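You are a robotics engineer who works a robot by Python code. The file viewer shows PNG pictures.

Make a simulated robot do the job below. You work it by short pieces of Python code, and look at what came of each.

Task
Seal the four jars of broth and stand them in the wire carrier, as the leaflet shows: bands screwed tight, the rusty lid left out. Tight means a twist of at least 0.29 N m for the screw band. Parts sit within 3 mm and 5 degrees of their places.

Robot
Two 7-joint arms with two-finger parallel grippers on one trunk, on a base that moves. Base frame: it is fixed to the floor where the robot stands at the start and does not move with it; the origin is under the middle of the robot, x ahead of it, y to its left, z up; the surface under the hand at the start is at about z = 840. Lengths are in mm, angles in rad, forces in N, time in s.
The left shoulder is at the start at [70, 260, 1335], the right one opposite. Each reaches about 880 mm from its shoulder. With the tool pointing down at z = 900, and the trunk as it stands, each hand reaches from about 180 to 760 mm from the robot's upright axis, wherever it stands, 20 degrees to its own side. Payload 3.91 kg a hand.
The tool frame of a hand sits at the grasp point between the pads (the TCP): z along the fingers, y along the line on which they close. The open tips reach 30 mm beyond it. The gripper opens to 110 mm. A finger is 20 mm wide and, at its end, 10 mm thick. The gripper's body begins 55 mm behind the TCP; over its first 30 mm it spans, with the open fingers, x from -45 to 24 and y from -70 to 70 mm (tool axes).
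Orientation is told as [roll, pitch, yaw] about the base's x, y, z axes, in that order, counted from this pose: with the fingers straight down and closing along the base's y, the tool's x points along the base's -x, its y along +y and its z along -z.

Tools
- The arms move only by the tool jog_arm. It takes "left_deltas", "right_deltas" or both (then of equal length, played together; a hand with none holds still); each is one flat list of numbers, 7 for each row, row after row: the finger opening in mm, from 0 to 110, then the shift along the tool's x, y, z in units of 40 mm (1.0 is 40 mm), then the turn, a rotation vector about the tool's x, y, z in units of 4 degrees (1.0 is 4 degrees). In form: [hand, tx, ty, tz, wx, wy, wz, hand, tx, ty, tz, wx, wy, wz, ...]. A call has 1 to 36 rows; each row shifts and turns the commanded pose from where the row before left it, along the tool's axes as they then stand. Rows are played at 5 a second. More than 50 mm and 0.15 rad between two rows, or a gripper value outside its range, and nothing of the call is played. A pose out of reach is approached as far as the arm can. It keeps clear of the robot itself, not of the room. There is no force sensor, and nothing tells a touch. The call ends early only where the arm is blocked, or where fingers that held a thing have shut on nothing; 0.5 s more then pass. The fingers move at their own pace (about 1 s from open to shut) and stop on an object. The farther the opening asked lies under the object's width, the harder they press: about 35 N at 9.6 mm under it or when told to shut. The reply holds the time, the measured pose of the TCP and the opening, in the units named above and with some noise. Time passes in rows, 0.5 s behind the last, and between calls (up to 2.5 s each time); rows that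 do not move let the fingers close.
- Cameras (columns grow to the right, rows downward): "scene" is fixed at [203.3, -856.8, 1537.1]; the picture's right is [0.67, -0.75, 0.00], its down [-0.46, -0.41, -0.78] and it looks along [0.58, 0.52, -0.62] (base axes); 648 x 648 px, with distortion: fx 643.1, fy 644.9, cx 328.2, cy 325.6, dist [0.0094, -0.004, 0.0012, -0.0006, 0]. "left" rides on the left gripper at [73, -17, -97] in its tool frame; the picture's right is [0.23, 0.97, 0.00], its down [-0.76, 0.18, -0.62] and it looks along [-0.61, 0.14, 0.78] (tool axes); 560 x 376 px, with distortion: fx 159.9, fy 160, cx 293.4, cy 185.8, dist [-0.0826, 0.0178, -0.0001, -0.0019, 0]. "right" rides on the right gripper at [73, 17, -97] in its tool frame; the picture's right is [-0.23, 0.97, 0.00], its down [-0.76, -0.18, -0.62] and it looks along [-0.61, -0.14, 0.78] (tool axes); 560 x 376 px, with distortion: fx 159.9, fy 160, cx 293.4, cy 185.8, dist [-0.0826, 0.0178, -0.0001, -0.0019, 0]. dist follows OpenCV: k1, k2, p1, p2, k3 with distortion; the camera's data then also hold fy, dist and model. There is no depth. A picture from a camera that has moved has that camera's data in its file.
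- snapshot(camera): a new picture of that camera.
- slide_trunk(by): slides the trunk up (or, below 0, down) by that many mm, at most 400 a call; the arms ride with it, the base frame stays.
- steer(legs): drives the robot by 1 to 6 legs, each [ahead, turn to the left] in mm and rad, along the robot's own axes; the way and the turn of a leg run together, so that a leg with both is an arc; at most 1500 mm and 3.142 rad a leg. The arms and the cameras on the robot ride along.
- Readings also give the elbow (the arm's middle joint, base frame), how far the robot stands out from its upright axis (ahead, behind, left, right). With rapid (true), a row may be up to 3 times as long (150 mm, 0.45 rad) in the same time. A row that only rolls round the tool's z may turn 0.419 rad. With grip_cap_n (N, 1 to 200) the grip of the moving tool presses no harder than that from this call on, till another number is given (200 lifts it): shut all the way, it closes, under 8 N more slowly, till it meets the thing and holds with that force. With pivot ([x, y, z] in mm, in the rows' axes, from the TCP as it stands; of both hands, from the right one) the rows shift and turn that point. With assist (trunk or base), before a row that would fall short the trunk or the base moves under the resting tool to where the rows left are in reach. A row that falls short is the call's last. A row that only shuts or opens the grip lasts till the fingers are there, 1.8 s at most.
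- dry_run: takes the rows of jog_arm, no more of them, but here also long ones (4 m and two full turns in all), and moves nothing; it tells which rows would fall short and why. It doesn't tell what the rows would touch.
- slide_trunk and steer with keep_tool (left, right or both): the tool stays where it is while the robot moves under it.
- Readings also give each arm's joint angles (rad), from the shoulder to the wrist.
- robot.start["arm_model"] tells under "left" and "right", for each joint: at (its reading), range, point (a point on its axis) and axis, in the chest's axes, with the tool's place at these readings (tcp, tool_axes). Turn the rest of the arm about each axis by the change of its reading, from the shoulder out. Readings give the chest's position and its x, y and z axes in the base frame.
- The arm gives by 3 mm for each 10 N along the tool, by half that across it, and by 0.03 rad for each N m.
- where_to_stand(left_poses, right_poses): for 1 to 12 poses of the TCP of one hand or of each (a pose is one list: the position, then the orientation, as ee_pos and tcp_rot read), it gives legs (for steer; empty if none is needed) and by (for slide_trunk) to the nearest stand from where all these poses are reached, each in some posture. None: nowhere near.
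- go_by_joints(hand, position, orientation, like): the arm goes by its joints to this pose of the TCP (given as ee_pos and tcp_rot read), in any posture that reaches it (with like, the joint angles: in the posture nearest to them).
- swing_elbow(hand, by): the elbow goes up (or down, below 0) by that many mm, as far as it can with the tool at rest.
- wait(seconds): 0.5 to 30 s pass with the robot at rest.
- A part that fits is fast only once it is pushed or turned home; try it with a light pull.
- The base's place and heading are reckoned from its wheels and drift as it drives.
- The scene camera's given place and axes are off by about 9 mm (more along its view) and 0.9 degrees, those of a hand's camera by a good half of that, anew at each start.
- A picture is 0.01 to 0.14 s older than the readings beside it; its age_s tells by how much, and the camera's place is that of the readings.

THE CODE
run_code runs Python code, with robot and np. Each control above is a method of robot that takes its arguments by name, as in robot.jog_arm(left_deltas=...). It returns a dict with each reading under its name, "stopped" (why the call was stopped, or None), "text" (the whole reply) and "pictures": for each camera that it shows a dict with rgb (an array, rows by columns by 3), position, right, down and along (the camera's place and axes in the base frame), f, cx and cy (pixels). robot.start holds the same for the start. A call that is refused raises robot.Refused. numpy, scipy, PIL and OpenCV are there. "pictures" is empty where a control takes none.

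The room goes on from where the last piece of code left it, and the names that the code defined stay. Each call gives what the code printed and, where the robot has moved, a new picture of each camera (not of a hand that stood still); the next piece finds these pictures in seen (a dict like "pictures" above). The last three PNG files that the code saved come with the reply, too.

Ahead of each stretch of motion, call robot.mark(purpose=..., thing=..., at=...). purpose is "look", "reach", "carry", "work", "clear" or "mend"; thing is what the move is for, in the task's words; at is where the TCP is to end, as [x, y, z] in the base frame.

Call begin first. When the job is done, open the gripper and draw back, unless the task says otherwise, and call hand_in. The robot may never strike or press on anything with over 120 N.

Request:
begin()

```text
The code runs in /workdir/runs/start0.
time_s: 0.0
left_ee_pos: [618.9, 131.7, 1167.9]
left_tcp_rot: [0.0, -0.002, 0.0]
left_opening: 110.1
left_joint angles: [1.885, 0.145, -1.881, 1.148, -1.459, 0.391, 2.55]
left_elbow: [432.6, 289.6, 1444.0]
right_ee_pos: [507.5, -349.0, 1089.1]
right_tcp_rot: [0.001, -0.001, -0.001]
right_opening: 109.7
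right_joint angles: [1.754, 0.831, -1.789, 1.82, -1.459, 0.099, 2.553]
right_elbow: [345.7, -518.5, 1381.4]
trunk travel left (down, up): [-845.0, 95.0]
robot x, y, heading: [3.1, -2.3, -0.0]
stands out: [672.0, 284.0, 365.0, 594.0]
chest position: [1.1, -0.1, 1334.6]
chest axes: [[1.0, 0.0, -0.0002], [0.0, 1.0, 0.0001], [0.0002, -0.0001, 1.0]]
at 0 s; pictures: scene, right, left
```

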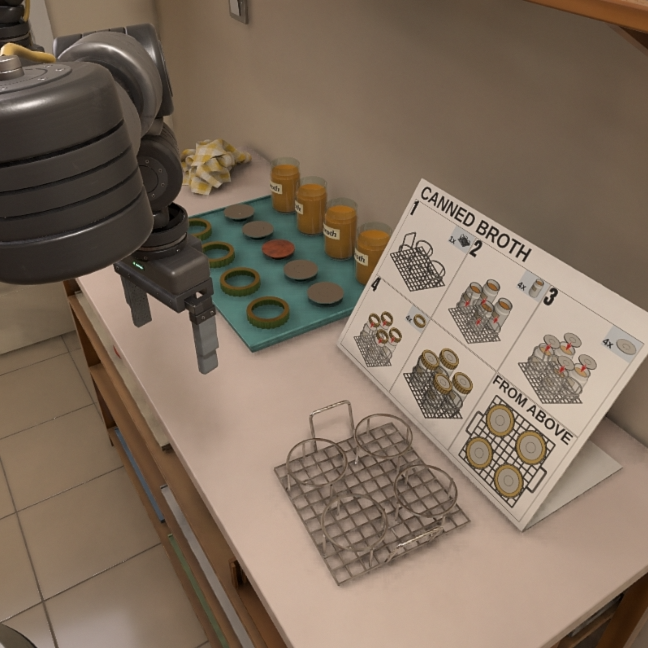

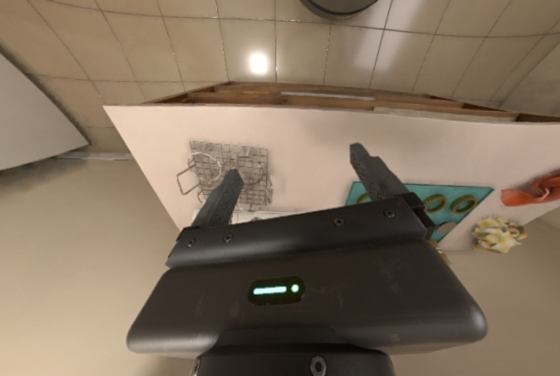

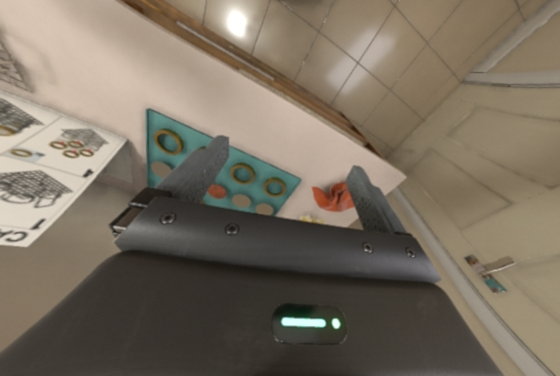

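```python
from PIL import Image
import cv2, json
S=robot.start
print(S.keys())
for k,v in S.items():
    if k not in('pictures',): print(k, v)
for c,p in S['pictures'].items():
    print(c,{k:(v if k!='rgb' else v.shape) for k,v in p.items()})
def crop(p,box,s,name,grid=False):
    im=p['rgb'] if isinstance(p,dict) else p
    x0,y0,x1,y1=box
    a=cv2.resize(np.ascontiguousarray(im[y0:y1,x0:x1]),None,fx=s,fy=s,interpolation=cv2.INTER_CUBIC)
    Image.fromarray(a).save(name)
sc=S['pictures']['scene']
crop(sc,(330,170,648,540),3,'a.png')
crop(sc,(170,130,410,360),4,'b.png')
crop(sc,(260,385,490,600),4,'c.png')
```

```text
dict_keys(['stopped', 'text', 'time_s', 'left_ee_pos', 'left_tcp_rot', 'left_opening', 'left_joint angles', 'left_elbow', 'right_ee_pos', 'right_tcp_rot', 'right_opening', 'right_joint angles', 'right_elbow', 'trunk travel left (down, up)', 'robot x, y, heading', 'stands out', 'chest position', 'chest axes', 'pictures', 'arm_model'])
stopped None
text time_s: 0.0
left_ee_pos: [618.9, 131.7, 1167.9]
left_tcp_rot: [0.0, -0.002, 0.0]
left_opening: 110.1
left_joint angles: [1.885, 0.145, -1.881, 1.148, -1.459, 0.391, 2.55]
left_elbow: [432.6, 289.6, 1444.0]
right_ee_pos: [507.5, -349.0, 1089.1]
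right_tcp_rot: [0.001, -0.001, -0.001]
right_opening: 109.7
right_joint angles: [1.754, 0.831, -1.789, 1.82, -1.459, 0.099, 2.553]
right_elbow: [345.7, -518.5, 1381.4]
trunk travel left (down, up): [-845.0, 95.0]
robot x, y, heading: [3.1, -2.3, -0.0]
stands out: [672.0, 284.0, 365.0, 594.0]
chest position: [1.1, -0.1, 1334.6]
chest axes: [[1.0, 0.0, -0.0002], [0.0, 1.0, 0.0001], [0.0002, -0.0001, 1.0]]
time_s 0.0
left_ee_pos [618.9, 131.7, 1167.9]
left_tcp_rot [0.0, -0.002, 0.0]
left_opening 110.1
left_joint angles [1.885, 0.145, -1.881, 1.148, -1.459, 0.391, 2.55]
left_elbow [432.6, 289.6, 1444.0]
right_ee_pos [507.5, -349.0, 1089.1]
right_tcp_rot [0.001, -0.001, -0.001]
right_opening 109.7
right_joint angles [1.754, 0.831, -1.789, 1.82, -1.459, 0.099, 2.553]
right_elbow [345.7, -518.5, 1381.4]
trunk travel left (down, up) [-845.0, 95.0]
robot x, y, heading [3.1, -2.3, -0.0]
stands out [672.0, 284.0, 365.0, 594.0]
chest position [1.1, -0.1, 1334.6]
chest axes [[1.0, 0.0, -0.0002], [0.0, 1.0, 0.0001], [0.0002, -0.0001, 1.0]]
arm_model {'left': {'at': [1.88548, 0.14416, -1.88146, 1.1493, -1.45997, 0.39008, 2.54923], 'range': [[-1.15192, 2.96706], [-0.40143, 2.56563], [-2.56563, 2.56563], [0.03491, 2.51327], [-1.46608, 1.46608], [-2.00713, 2.00713], [-3.00197, 3.00197]], 'point': [[69.7, 188.0, 0.1], [69.7, 260.3, 0.1], [176.5, 276.6, 34.8], [432.8, 285.5, 108.3], [593.5, 115.7, 96.7], [618.0, 132.1, 25.0], [618.1, 132.1, -30.0]], 'axis': [[0.0, -1.0, 0.0001], [-0.3097, 0.0001, 0.9508], [-0.941, -0.1438, -0.3064], [0.2531, 0.3024, -0.919], [-0.7666, -0.5167, -0.3811], [-0.5585, 0.8295, -0.0013], [-0.0014, 0.0005, 1.0]], 'slides': [False, False, False, False, False, False, False], 'tcp': [618.3, 132.0, -165.0], 'tool_axes': [[-1.0, -0.0003, -0.0014], [-0.0003, 1.0, -0.0005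], [0.0014, -0.0005, -1.0]]}, 'right': {'at': [1.75371, 0.8299, -1.78949, 1.82038, -1.45997, 0.09913, 2.55324], 'range': [[-1.15192, 2.96706], [-0.40143, 2.56563], [-2.56563, 2.56563], [0.03491, 2.51327], [-1.46608, 1.46608], [-2.00713, 2.00713], [-3.00197, 3.00197]], 'point': [[69.7, -187.6, 0.1], [69.7, -260.0, 0.1], [145.1, -343.7, 14.1], [344.0, -518.8, 44.1], [499.8, -345.4, 21.6], [506.2, -349.7, -55.5], [506.2, -349.7, -110.5]], 'axis': [[0.0, -1.0, 0.0001], [0.182, -0.0001, -0.9833], [0.6636, -0.7379, 0.123], [-0.0203, 0.1466, 0.989], [0.8277, -0.5524, 0.0988], [0.5551, 0.8318, -0.0001], [-0.0001, 0.0, -1.0]], 'slides': [False, False, False, False, False, False, False], 'tcp': [506.2, -349.7, -245.5], 'tool_axes': [[-1.0, 0.0001, 0.0001], [0.0001, 1.0, 0.0], [-0.0001, 0.0, -1.0]]}}
scene {'position': array([ 203.3, -856.8, 1537.1]), 'right': array([ 0.666, -0.746,  0.   ]), 'down': array([-0.4637, -0.414 , -0.7833]), 'along': array([ 0.5843,  0.5217, -0.6216]), 'f': 643.1, 'cx': 328.2, 'cy': 325.6, 'fy': 644.9, 'dist': array([ 0.0094, -0.004 ,  0.0012, -0.0006,  0.    ]), 'model': 'radial', 'age_s': 0.078, 'rgb': (648, 648, 3)}
right {'position': array([ 434. , -332. , 1187.2]), 'right': array([ 0.2273,  0.9738, -0.001 ]), 'down': array([ 0.7622, -0.1773,  0.6225]), 'along': array([ 0.6061, -0.1424, -0.7825]), 'f': 159.9, 'cx': 293.4, 'cy': 185.8, 'fy': 160.0, 'dist': array([-0.0826,  0.0178, -0.0001, -0.0019,  0.    ]), 'model': 'radial', 'age_s': 0.052, 'rgb': (376, 560, 3)}
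left {'position': array([ 545.5,  114.4, 1267.8]), 'right': array([-2.284e-01,  9.736e-01, -9.000e-04]), 'down': array([0.7609, 0.1791, 0.6237]), 'along': array([ 0.6074,  0.1418, -0.7817]), 'f': 159.9, 'cx': 293.4, 'cy': 185.8, 'fy': 160.0, 'dist': array([-0.0826,  0.0178, -0.0001, -0.0019,  0.    ]), 'model': 'radial', 'age_s': 0.05, 'rgb': (376, 560, 3)}
at 0 s; pictures: a.png, b.png, c.png
```

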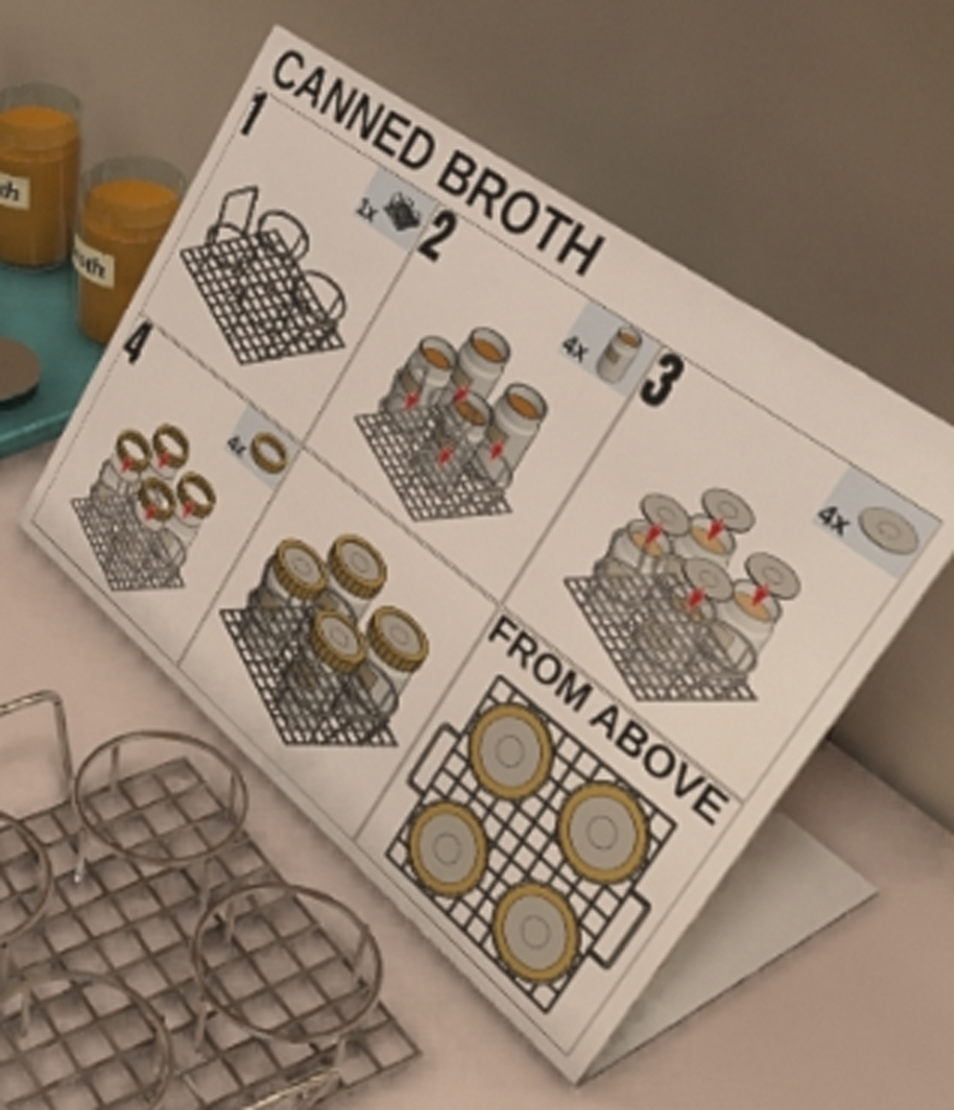

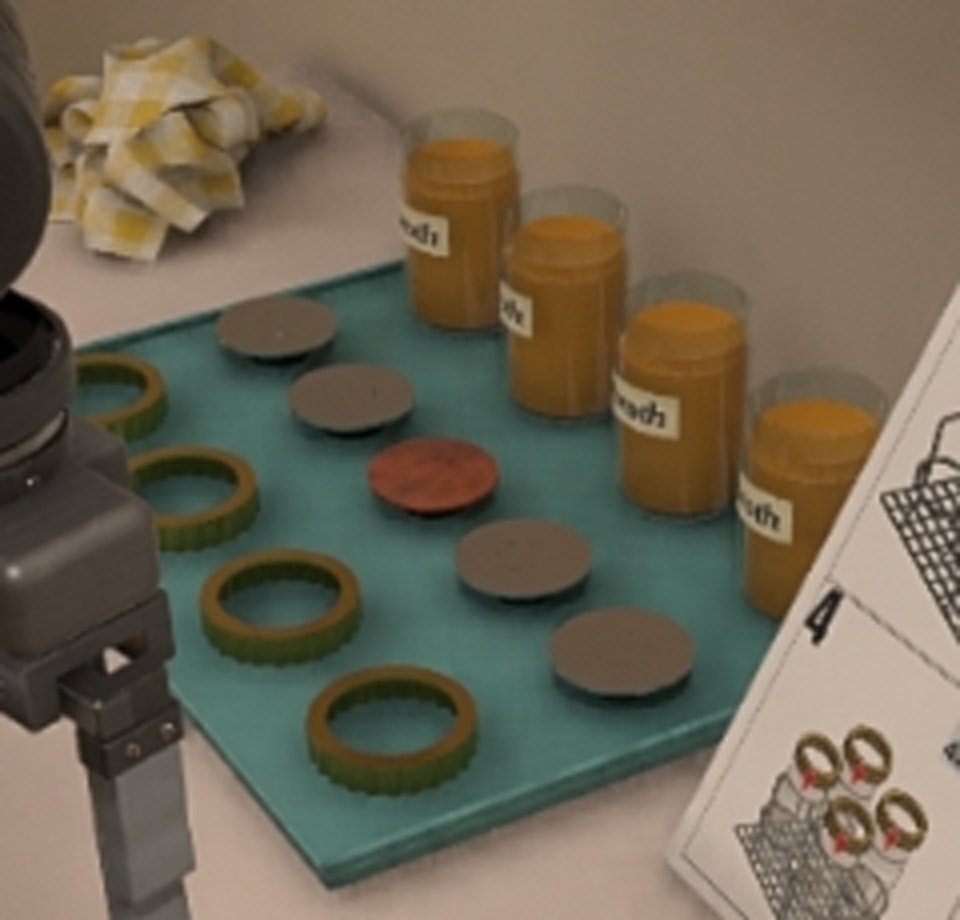

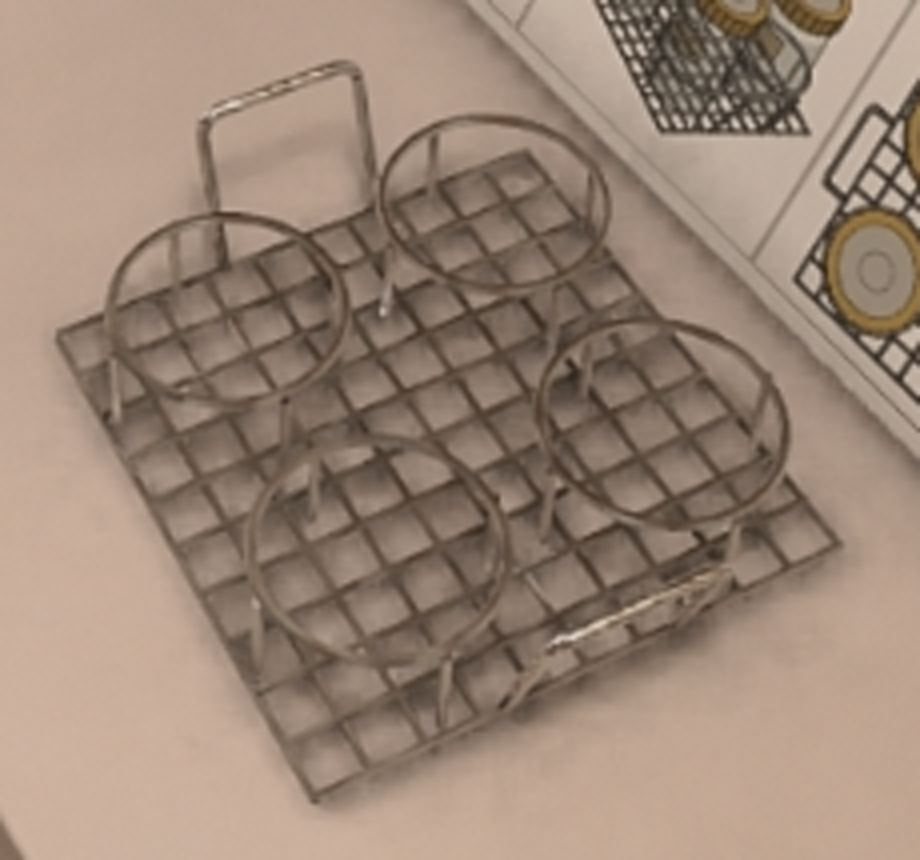

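```python
def Kd(p): return np.array([[p['f'],0,p['cx']],[0,p['fy'],p['cy']],[0,0,1.]]), np.array(p['dist'],float)
def Rc(p):
    R=np.array([p['right'],p['down'],p['along']],float).T
    u,s,vt=np.linalg.svd(R); return u@vt
def ray(p,uv):
    K,d=Kd(p)
    uv=np.array(uv,float).reshape(-1,1,2)
    n=cv2.undistortPointsIter(uv,K,d,None,None,(cv2.TERM_CRITERIA_COUNT|cv2.TERM_CRITERIA_EPS,100,1e-9)).reshape(-1,2)
    r=np.c_[n,np.ones(len(n))]@Rc(p).T
    return r/np.linalg.norm(r,axis=1)[:,None]
def onz(p,uv,z):
    r=ray(p,uv); o=np.array(p['position'],float)
    return (o+r*((z-o[2])/r[:,2])[:,None]).squeeze()
def proj(p,P):
    P=np.array(P,float).reshape(-1,3)
    c=(P-p['position'])@Rc(p)
    x=c[:,0]/c[:,2]; y=c[:,1]/c[:,2]
    k1,k2,p1,p2,k3=p['dist']; r2=x*x+y*y
    f=1+k1*r2+k2*r2**2+k3*r2**3
    xd=x*f+2*p1*x*y+p2*(r2+2*x*x); yd=y*f+p1*(r2+2*y*y)+2*p2*x*y
    return np.c_[p['f']*xd+p['cx'],p['fy']*yd+p['cy']]
def tri(obs):
    A=np.zeros((3,3));b=np.zeros(3)
    for p,uv in obs:
        r=ray(p,uv)[0]; M=np.eye(3)-np.outer(r,r); A+=M; b+=M@p['position']
    X=np.linalg.solve(A,b)
    return X,[np.round(proj(p,X)[0]-uv,1) for p,uv in obs]
def ortho(p,z,xr,yr,s=2,name=None,step=50):
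    # top view: up = +x, left=+y
    xs=np.arange(xr[1],xr[0],-1/s); ys=np.arange(yr[1],yr[0],-1/s)
    X,Y=np.meshgrid(xs,ys,indexing='ij')
    P=np.c_[X.ravel(),Y.ravel(),np.full(X.size,z)]
    uv=proj(p,P).astype(np.float32)
    c=(P-p['position'])@Rc(p); uv[c[:,2]<=0]=-100
    im=cv2.remap(np.ascontiguousarray(p['rgb']),uv[:,0].reshape(X.shape),uv[:,1].reshape(X.shape),cv2.INTER_CUBIC)
    if step:
      for x in range(int(np.ceil(xr[0]/step))*step,xr[1],step):
        r=int((xr[1]-x)*s); cv2.line(im,(0,r),(12,r),(255,255,0),1); cv2.putText(im,str(x),(14,r+4),0,0.4,(255,255,0),1)
        for y in range(int(np.ceil(yr[0]/step))*step,yr[1],step):
            cv2.drawMarker(im,(int((yr[1]-y)*s),r),(0,0,255),cv2.MARKER_CROSS,5,1)
      for y in range(int(np.ceil(yr[0]/step))*step,yr[1],step):
        r=int((yr[1]-y)*s); cv2.line(im,(r,0),(r,12),(255,255,0),1); cv2.putText(im,str(y),(r-14,24),0,0.4,(255,255,0),1)
    if name: Image.fromarray(im).save(name)
    return im
np.set_printoptions(precision=2,suppress=True)
ortho(sc,840,(350,1100),(-800,500),0.9,'a.png');
r0=S['pictures']['right']; l0=S['pictures']['left']
ortho(r0,840,(350,1100),(-800,500),0.9,'b.png');
ortho(l0,840,(350,1100),(-800,500),0.9,'c.png');
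```

```text
at 0 s; pictures: a.png, b.png, c.png
```

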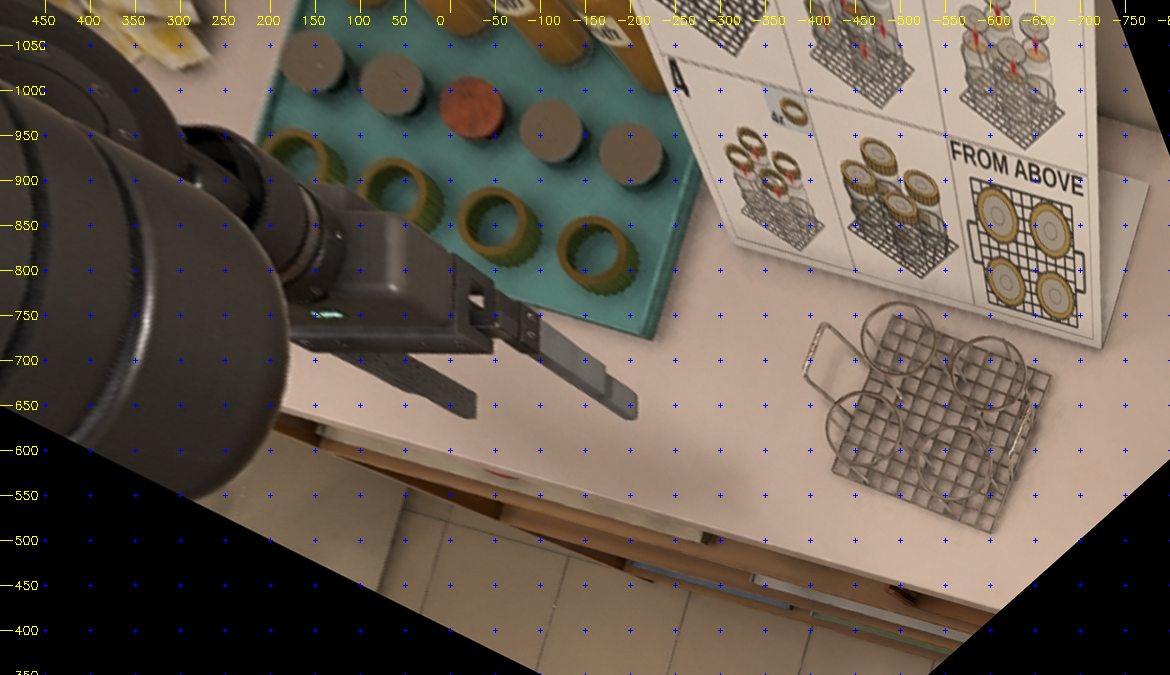

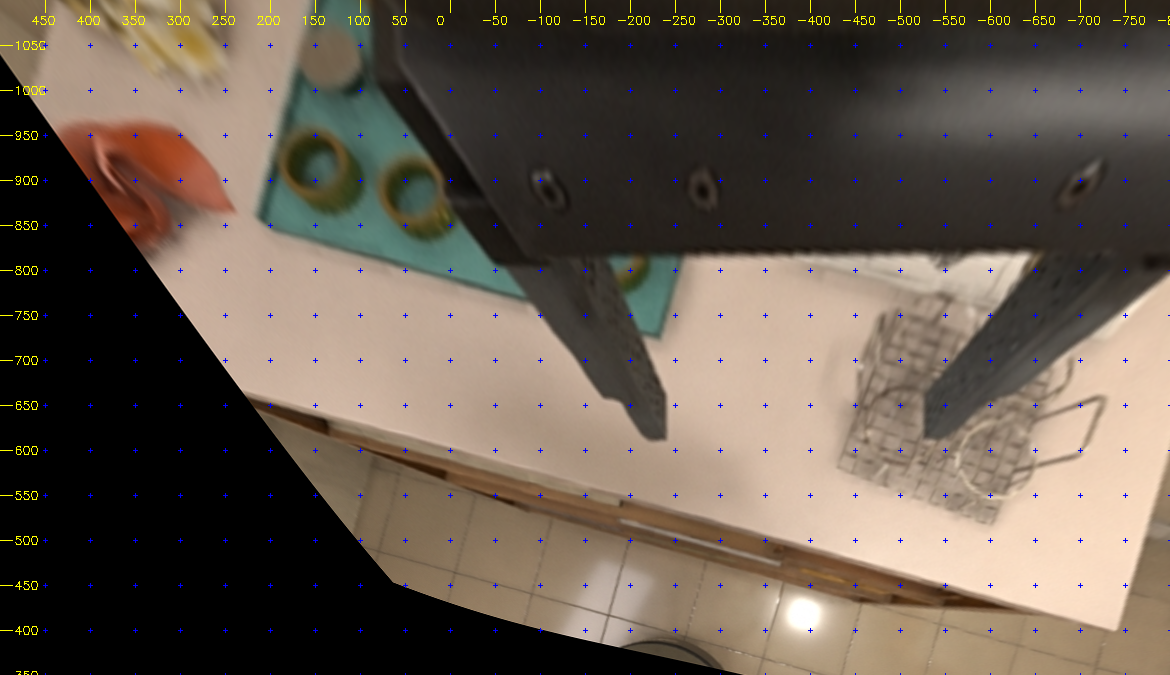

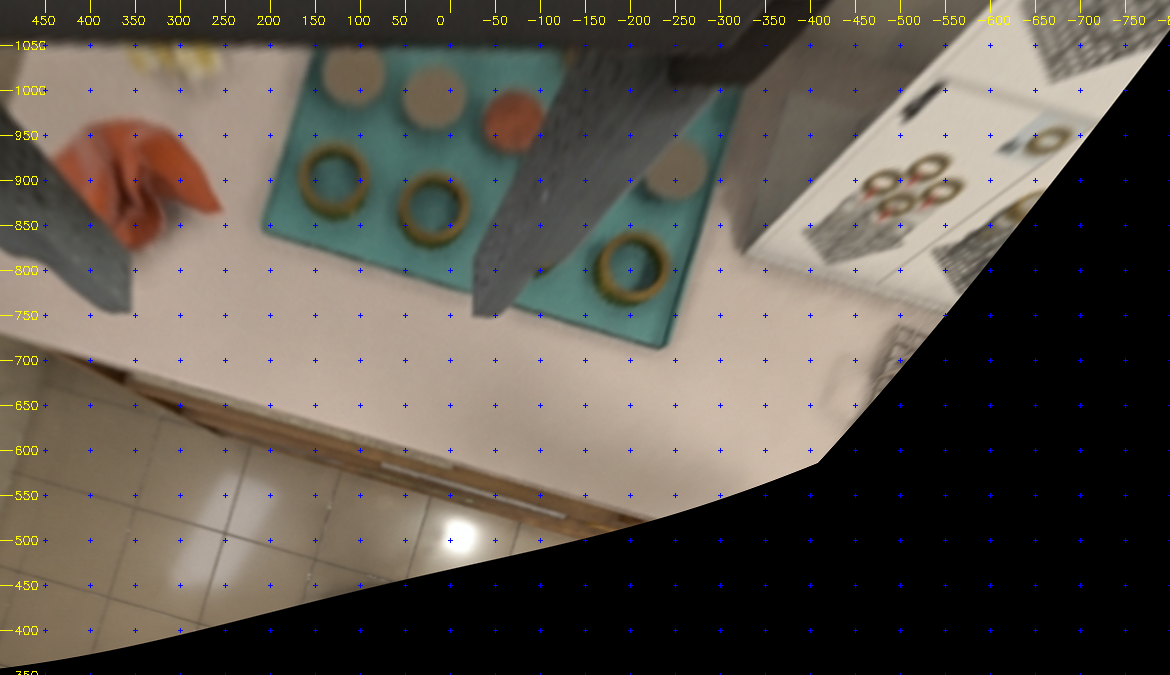

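```python
def cropg(p,box,s,name,step=10,pts=None,gain=1.0):
    im=p['rgb'] if isinstance(p,dict) else p
    x0,y0,x1,y1=box
    M=np.array([[s,0,-x0*s],[0,s,-y0*s]],float)
    a=cv2.warpAffine(np.ascontiguousarray(im),M,(int((x1-x0)*s),int((y1-y0)*s)),flags=cv2.INTER_CUBIC)
    a=np.clip(a.astype(float)*gain,0,255).astype(np.uint8)
    if step:
        for x in range(int(np.ceil(x0/step))*step,x1,step):
            cv2.line(a,(int((x-x0)*s),0),(int((x-x0)*s),6),(255,255,0),1); cv2.putText(a,str(x),(int((x-x0)*s)-10,17),0,0.35,(255,255,0),1)
        for y in range(int(np.ceil(y0/step))*step,y1,step):
            cv2.line(a,(0,int((y-y0)*s)),(6,int((y-y0)*s)),(255,255,0),1); cv2.putText(a,str(y),(8,int((y-y0)*s)+4),0,0.35,(255,255,0),1)
    if pts is not None:
        cols=[(0,0,255),(255,0,0),(0,255,0),(255,0,255),(0,255,255)]
        for i,P in enumerate(pts):
            for u,v in np.array(P).reshape(-1,2):
                if abs(u)<5000 and abs(v)<5000: cv2.circle(a,(int(round((u-x0)*s)),int(round((v-y0)*s))),1,cols[i%5],-1)
    if name: Image.fromarray(a).save(name)
    return a
def avg(cam,n=6):
    ps=[robot.snapshot(camera=cam) for i in range(n)]
    ps=[q['pictures'][cam] for q in ps]
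    p=dict(ps[-1]); p['rgbf']=np.mean([q['rgb'].astype(np.float32) for q in ps],0); p['rgb']=np.clip(p['rgbf']+.5,0,255).astype(np.uint8)
    for k in('position','right','down','along'): p[k]=np.mean([q[k] for q in ps],0)
    return p
r=robot.snapshot(camera='scene'); print(r.keys()); print(r['text'])
sc=avg('scene',5)
cropg(sc,(260,145,400,295),7,'a.png',gain=1.4);
cropg(sc,(210,235,355,360),7,'b.png',gain=1.4);
print(onz(r0,[(305,5),(320,16),(337,19),(360,12),(376,0)],0),onz(r0,[(305,5),(320,16),(337,19),(360,12),(376,0)],200))
```

```text
dict_keys(['stopped', 'text', 'taken', 'pictures'])
taken
[[ 192.05 -211.98    0.  ]
 [ 251.03 -141.38    0.  ]
 [ 282.33  -52.62    0.  ]
 [ 280.01   70.83    0.  ]
 [ 252.67  152.34    0.  ]] [[ 232.81 -232.2   200.  ]
 [ 281.86 -173.49  200.  ]
 [ 307.88  -99.69  200.  ]
 [ 305.95    2.97  200.  ]
 [ 283.22   70.75  200.  ]]
at 0 s; pictures: a.png, b.png
```

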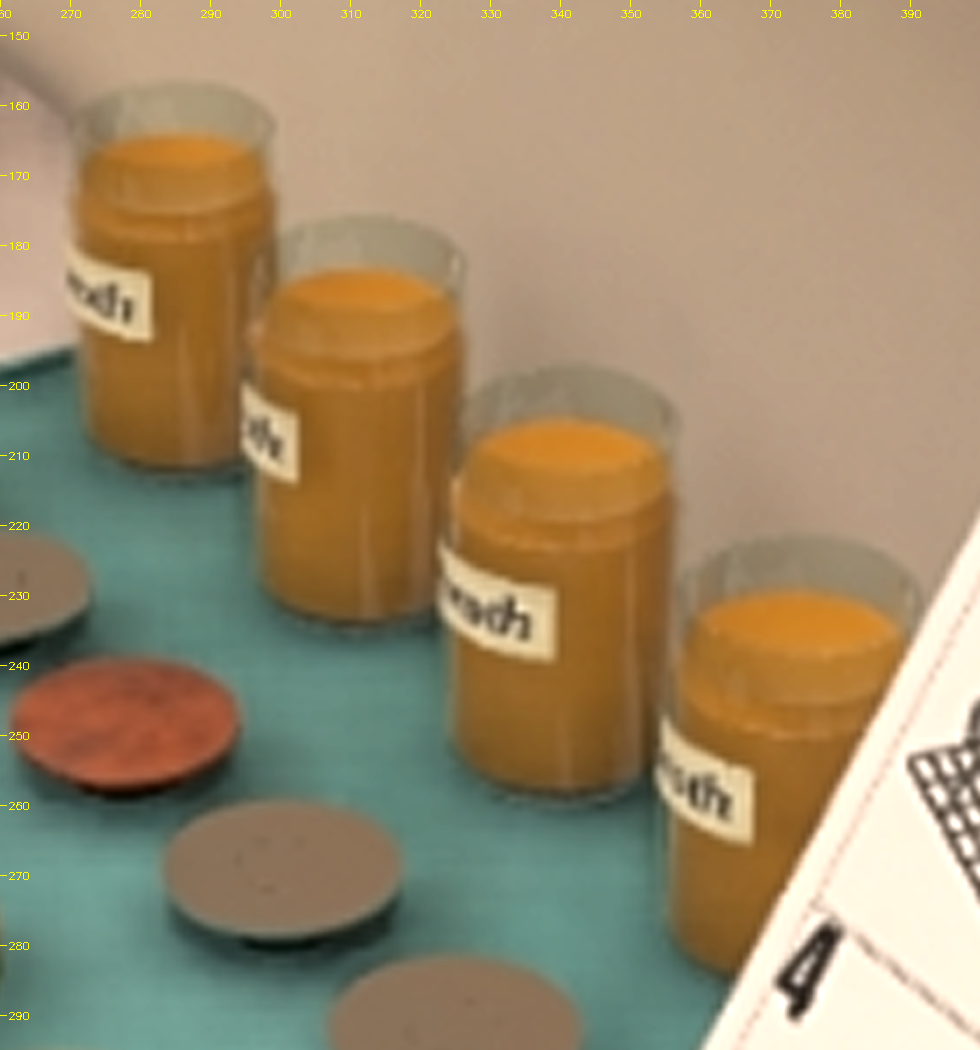

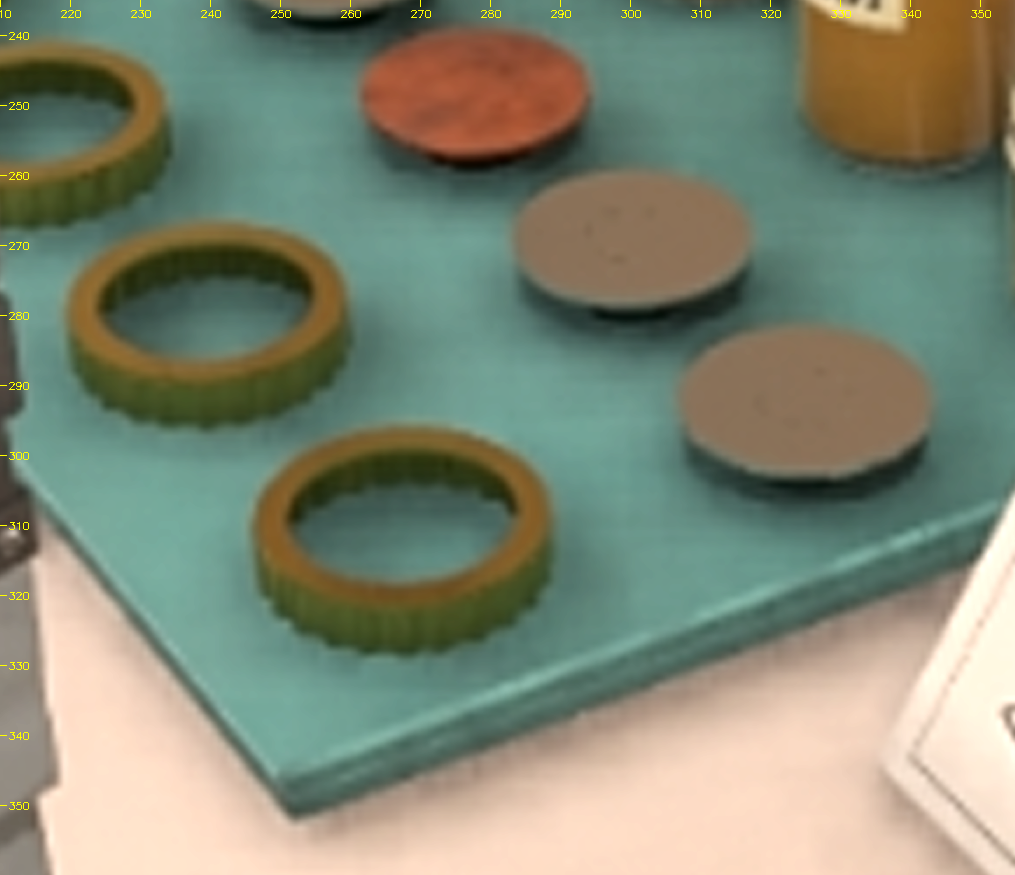

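```python
l0=avg('left',4); r0=avg('right',4)
cropg(l0,(135,100,310,225),6,'a.png',gain=1.3);
cropg(r0,(165,125,295,230),8,'b.png',gain=1.0);
cropg(sc,(265,392,480,595),5,'c.png',gain=1.2);
```

```text
at 0 s; pictures: a.png, b.png, c.png
```

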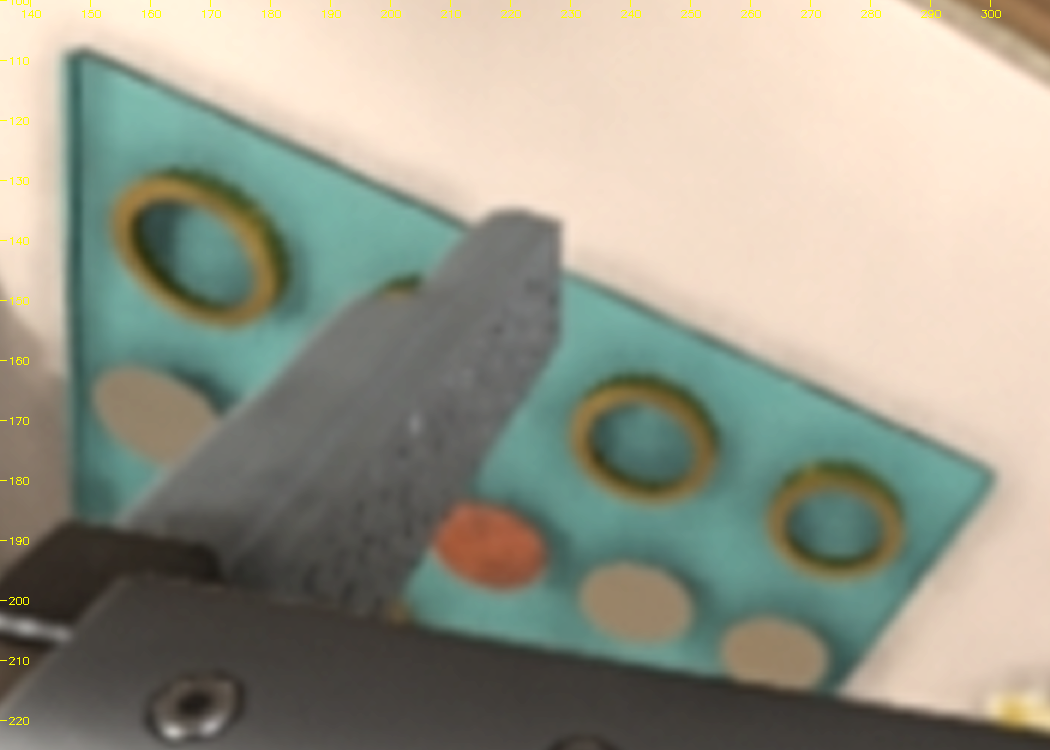

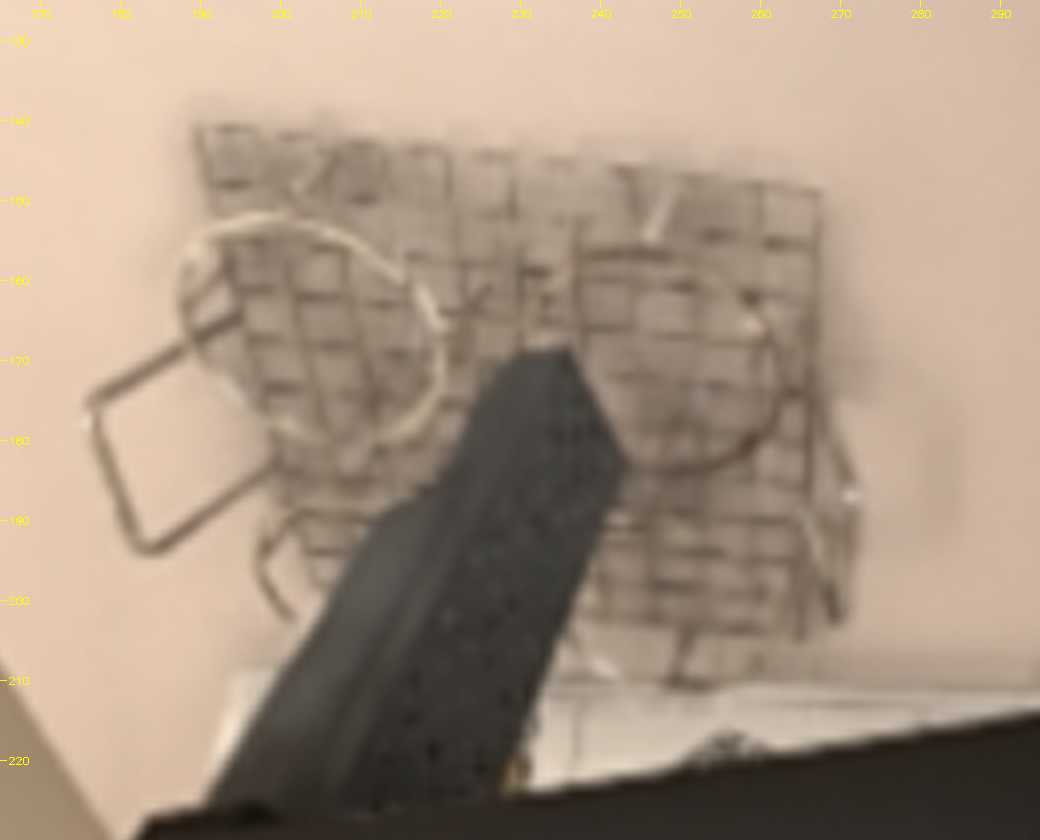

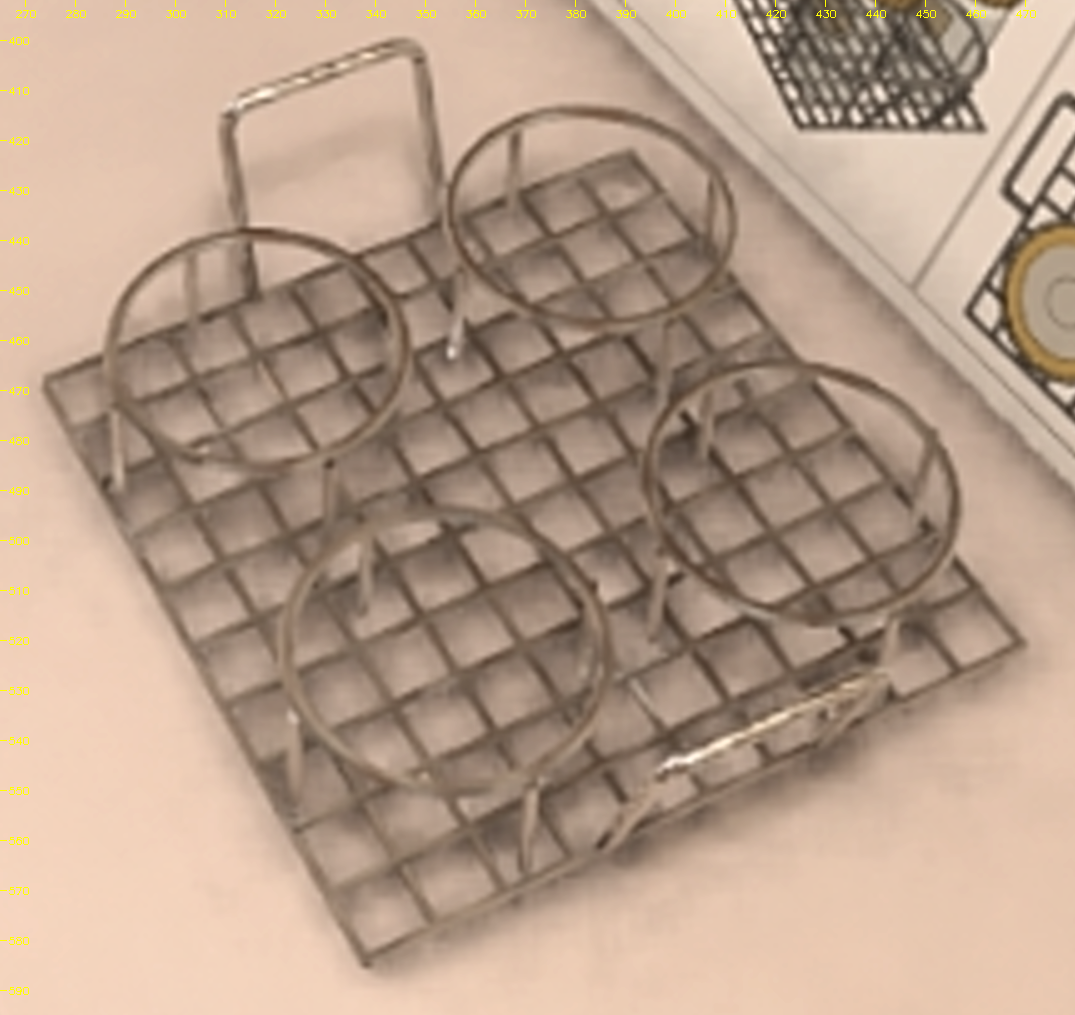

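```python
pts={
'tray c':[(sc,(252,351)),(l0,(146.5,108.5))],
'band1':[(sc,(267.5,308.7)),(l0,(167.3,142))],
'band3':[(sc,(215,250.7)),(l0,(242,173.7))],
'rust':[(sc,(278,248)),(l0,(216.5,191))],
'lid4':[(sc,(257.8,229.3)),(l0,(241,200.5))],
'lid5':[(sc,(239,211.5)),(l0,(264,209))],
'lid1':[(sc,(325,292.3)),(l0,(161.5,169.5))],
'cA':[(sc,(274,468)),(r0,(267.5,148.5))],
'cB':[(sc,(338.2,584.5)),(r0,(189.5,140.3))],
'hR1':[(sc,(397,546)),(r0,(176,176))],
'hR2':[(sc,(442,527.5)),(r0,(183,194))],
'hL1':[(sc,(310.5,414)),(r0,(271.5,186))],
'ringRF':[(sc,(353.7,522)),(r0,(204,166.5))],
'ringLF':[(sc,(316.3,461.3)),(r0,(247,170))],
}
for k,o in pts.items(): print(k,*tri(o))
print(onz(sc,[(274,468),(338.2,584.5),(469.5,520.5),(391.3,422.5)],843))
print('leaflet',onz(sc,[(337,346),(523,531),(621,467)],841))
print('jar bottoms',onz(sc,[(285.5,205.5),(311.3,226.5),(340,250.5),(372,277)],843))
def circ(c,r,z,n=40):
    a=np.linspace(0,2*np.pi,n,endpoint=False); return np.c_[c[0]+r*np.cos(a),c[1]+r*np.sin(a),np.full(n,z)]
J=onz(sc,[(285.5,205.5),(311.3,226.5),(340,250.5),(372,277)],843)
cropg(sc,(260,145,400,295),7,'a.png',gain=1.4,pts=[np.vstack([proj(sc,circ(j,33,z)) for j in J]) for z in (843,943)]);
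```

```text
tray c [ 713.44 -232.    849.79] [array([-1.1,  1.1]), array([-0.3,  1. ])]
band1 [ 791.76 -187.    867.22] [array([-1.7,  2.1]), array([-0.5,  1.6])]
band3 [852.49  22.92 868.39] [array([-1.7,  2.2]), array([-0.5,  1.7])]
rust [943.93 -60.16 867.  ] [array([-1.2,  2. ]), array([-0.4,  1.3])]
lid4 [968.65  23.17 866.78] [array([-0.9,  1.7]), array([-0.3,  1.1])]
lid5 [992.79 107.36 867.21] [array([-0.9,  1.8]), array([-0.3,  1.2])]
lid1 [ 893.74 -229.27  867.22] [array([-1.4,  2.3]), array([-0.5,  1.5])]
cA [ 576.05 -427.11  845.37] [array([ 0.8, -0.9]), array([-0.1, -0.7])]
cB [ 512.69 -599.76  838.59] [array([ 2.3, -2.3]), array([-0.3, -1.6])]
hR1 [ 566.03 -639.55  896.33] [array([ 1.9, -2.6]), array([-0.4, -1.5])]
hR2 [ 620.6  -662.78  893.46] [array([ 1.3, -2.1]), array([-0.3, -1.1])]
hL1 [ 643.13 -432.77  901.26] [array([ 0.5, -0.8]), array([-0.1, -0.5])]
ringRF [ 568.01 -575.17  877.04] [array([ 1.9, -2.4]), array([-0.3, -1.5])]
ringLF [ 602.07 -481.05  878.83] [array([ 0.6, -0.8]), array([-0.1, -0.5])]
[[ 575.57 -425.85  843.  ]
 [ 506.92 -601.25  843.  ]
 [ 681.2  -668.14  843.  ]
 [ 747.92 -494.02  843.  ]]
leaflet [[ 826.57 -320.09  841.  ]
 [ 713.88 -725.15  841.  ]
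 [ 893.18 -775.84  841.  ]]
jar bottoms [[1117.41   89.16  843.  ]
 [1086.97  -19.09  843.  ]
 [1054.69 -128.88  843.  ]
 [1023.34 -237.34  843.  ]]
at 0 s; pictures: a.png
```

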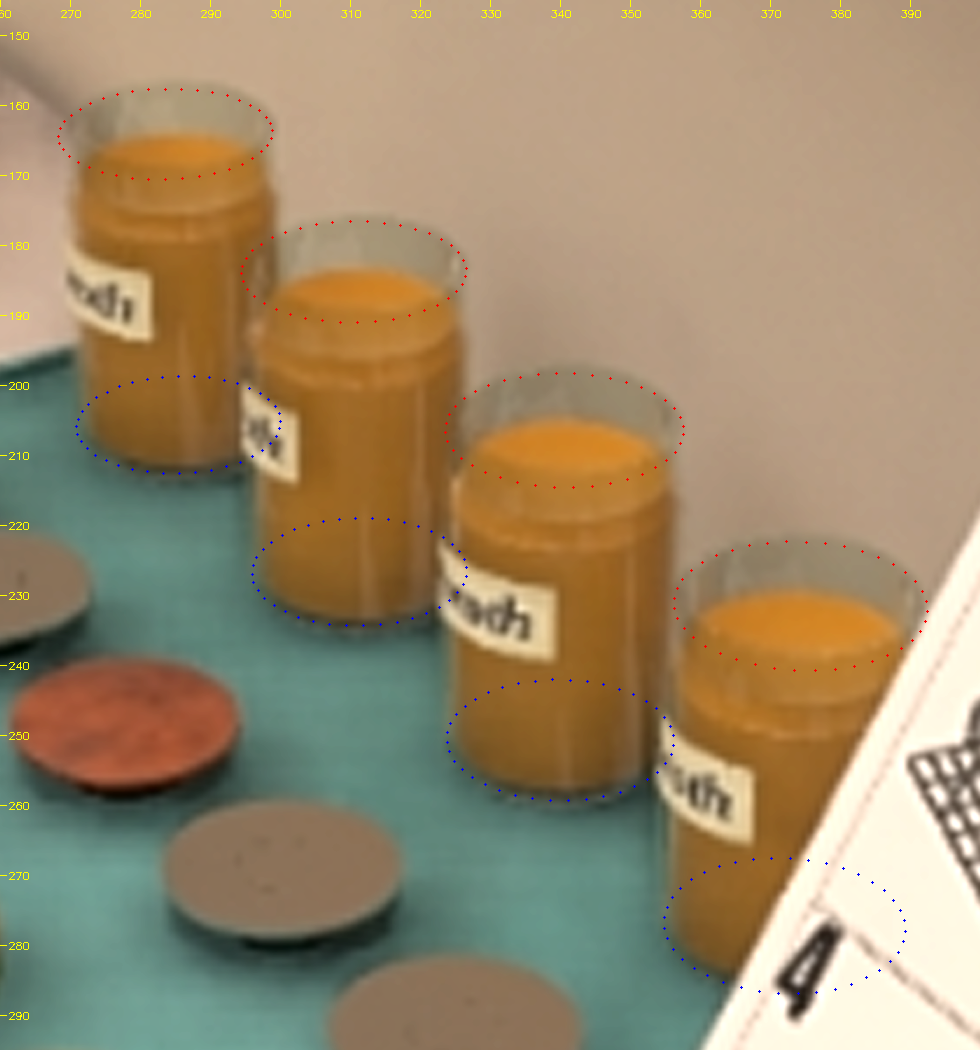

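```python
from scipy.spatial.transform import Rotation as Ro, Slerp
from scipy.optimize import least_squares
AM=S['arm_model']
R0=np.diag([-1.,1,-1])
def rpy2R(r): return Ro.from_euler('xyz',r).as_matrix()@R0
def R2rpy(R): return Ro.from_matrix(R@R0.T).as_euler('xyz')
def rod(a,t):
    K=np.array([[0,-a[2],a[1]],[a[2],0,-a[0]],[-a[1],a[0],0]]); return np.eye(3)+np.sin(t)*K+(1-np.cos(t))*K@K
MD={}
for h in AM:
    m=AM[h]; ax=np.array(m['axis']); ax/=np.linalg.norm(ax,axis=1)[:,None]
    T=np.array(m['tool_axes']).T; u,s,vt=np.linalg.svd(T)
    MD[h]=dict(at=np.array(m['at']),rg=np.array(m['range']),pt=np.array(m['point']),ax=ax,tcp=np.array(m['tcp']),T=u@vt)
def fk(h,q):
    m=MD[h]; R=np.eye(3); t=np.zeros(3); P=[];A=[]
    for i in range(7):
        P.append(R@m['pt'][i]+t); A.append(R@m['ax'][i])
        Ri=rod(m['ax'][i],q[i]-m['at'][i]); t=R@(m['pt'][i]-Ri@m['pt'][i])+t; R=R@Ri
    return R@m['tcp']+t,R@m['T'],np.array(P),np.array(A)
for h in MD:
    p,R,P,A=fk(h,np.zeros(7)); print(h,p,'\n',R,'\n',np.c_[P,A])
# leaflet top corner
A_=np.array([826.57,-320.09,841]);B_=np.array([713.88,-725.15,841]); e=(A_-B_)/np.linalg.norm(A_-B_)
rr=ray(sc,(421.5,179))[0]; t=((A_-sc['position'])@e)/(rr@e); print('leaflet top',sc['position']+t*rr,e)
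print('wall',onz(sc,[(270,160),(250,146),(608,418),(647,450)],840))
print('edge',onz(sc,[(76,279),(290,647),(170,440)],840))
cropg(sc,(90,170,250,390),5,'a.png',gain=1.8);
cropg(sc,(448,0,648,100),4,'b.png',gain=1.5);
```

```text
left [  69.74  260.29 -877.89] 
 [[-1. -0.  0.]
 [-0.  1.  0.]
 [-0.  0. -1.]] 
 [[  69.7   188.      0.1     0.     -1.      0.  ]
 [  69.71  260.3     0.09    1.      0.      0.  ]
 [  69.65  260.28 -113.38   -0.     -0.      1.  ]
 [ 100.67  260.29 -378.35    0.     -1.     -0.  ]
 [  69.66  260.32 -610.36    1.      0.      0.  ]
 [  69.73  260.32 -687.89    0.     -1.     -0.  ]
 [  69.71  260.31 -742.89   -0.     -0.      1.  ]]
right [  69.76 -260.01 -877.92] 
 [[-1. -0.  0.]
 [-0.  1. -0.]
 [-0. -0. -1.]] 
 [[  69.7  -187.6     0.1     0.     -1.      0.  ]
 [  69.69 -260.      0.11   -1.     -0.     -0.  ]
 [  69.74 -259.92 -113.41    0.     -0.     -1.  ]
 [ 100.71 -259.93 -378.29    0.     -1.      0.  ]
 [  69.79 -259.98 -610.44   -1.      0.     -0.  ]
 [  69.74 -259.97 -687.92   -0.     -1.      0.  ]
 [  69.74 -259.99 -742.92    0.     -0.     -1.  ]]
leaflet top [ 972.13 -360.58 1103.55] [0.27 0.96 0.  ]
wall [[1269.71  296.32  840.  ]
 [1296.24  400.42  840.  ]
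 [ 970.73 -725.22  840.  ]
 [ 947.92 -790.86  840.  ]]
edge [[ 644.02  184.11  840.  ]
 [ 420.48 -608.28  840.  ]
 [ 513.85 -277.69  840.  ]]
at 0 s; pictures: a.png, b.png
```

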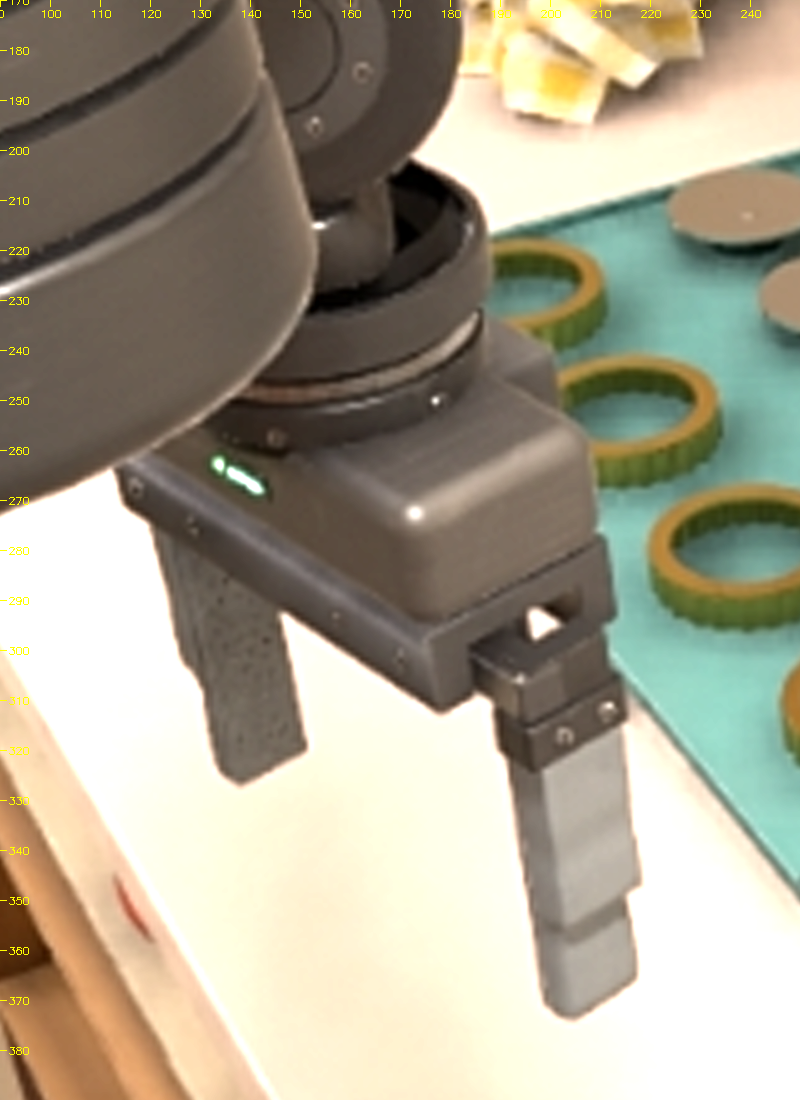

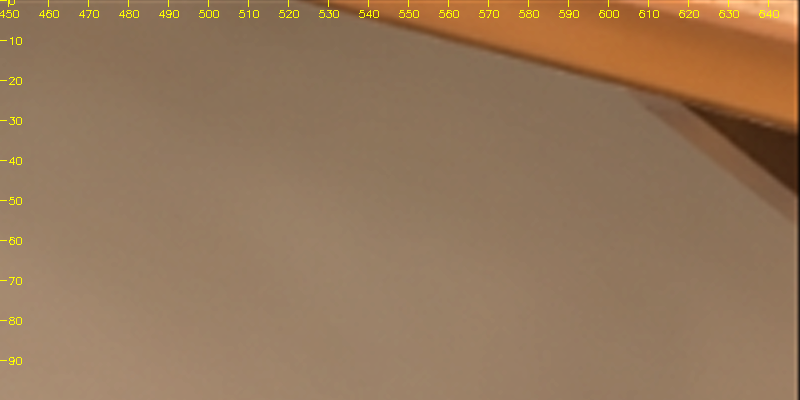

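```python
def pose(r,h): return np.array(r[h+'_ee_pos'],float),rpy2R(r[h+'_tcp_rot'])
NOM={}
for h,p in(('left',S['pictures']['left']),('right',S['pictures']['right'])):
    t,R=pose(S,h); print(h,R.T@(p['position']-t),'\n',np.round(R.T@Rc(p),4).tolist())
for h,p in(('left',l0),('right',r0)):
    t,R=pose(S,h); print(h,p['position'],R.T@(p['position']-t))
for i in range(4):
    q=robot.snapshot(camera='left')['pictures']['left']; print(q['position'],q['right'].tolist(),q['along'].tolist())
def fingerpts(o):
    L=[]
    for sy in(-1,1):
        for sx in (-10,10):
            L+= [[sx,sy*o/2,z] for z in np.arange(-50,31,4)]
        L+=[[x,sy*o/2,30] for x in np.arange(-10,10,2)]+[[10,sy*(o/2+y),30] for y in np.arange(0,11,2)]
    return np.array(L,float)
for h,p,n in(('left',l0,'a.png'),('right',r0,'b.png')):
    t,R=pose(S,h); cropg(p,(100,120,450,300),4,n,gain=1.7,pts=[proj(p,fingerpts(110)@R.T+t)])
t,R=pose(S,'right');cropg(sc,(100,250,240,390),7,'c.png',gain=1.3,pts=[proj(sc,fingerpts(110)@R.T+t)]);
```

```text
left [  73.2   -17.3  -100.05] 
 [[0.2284, -0.7621, -0.6058], [0.9736, 0.1791, 0.1418], [0.0004, -0.6222, 0.7829]]
right [ 73.42  17.02 -98.16] 
 [[-0.2264, -0.763, -0.6054], [0.974, -0.1759, -0.1425], [0.0022, -0.622, 0.783]]
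left [ 545.5  114.4 1267.8] [  73.2   -17.3  -100.05]
right [ 434.  -332.  1187.2] [ 73.42  17.02 -98.16]
[ 545.5  114.4 1267.8] [-0.2284, 0.9736, -0.0009] [0.6074, 0.1418, -0.7817]
[ 545.5  114.4 1267.8] [-0.2284, 0.9736, -0.0009] [0.6074, 0.1418, -0.7817]
[ 545.5  114.4 1267.8] [-0.2284, 0.9736, -0.0009] [0.6074, 0.1418, -0.7817]
[ 545.5  114.4 1267.8] [-0.2284, 0.9736, -0.0009] [0.6074, 0.1418, -0.7817]
at 0 s; pictures: a.png, b.png, c.png
```

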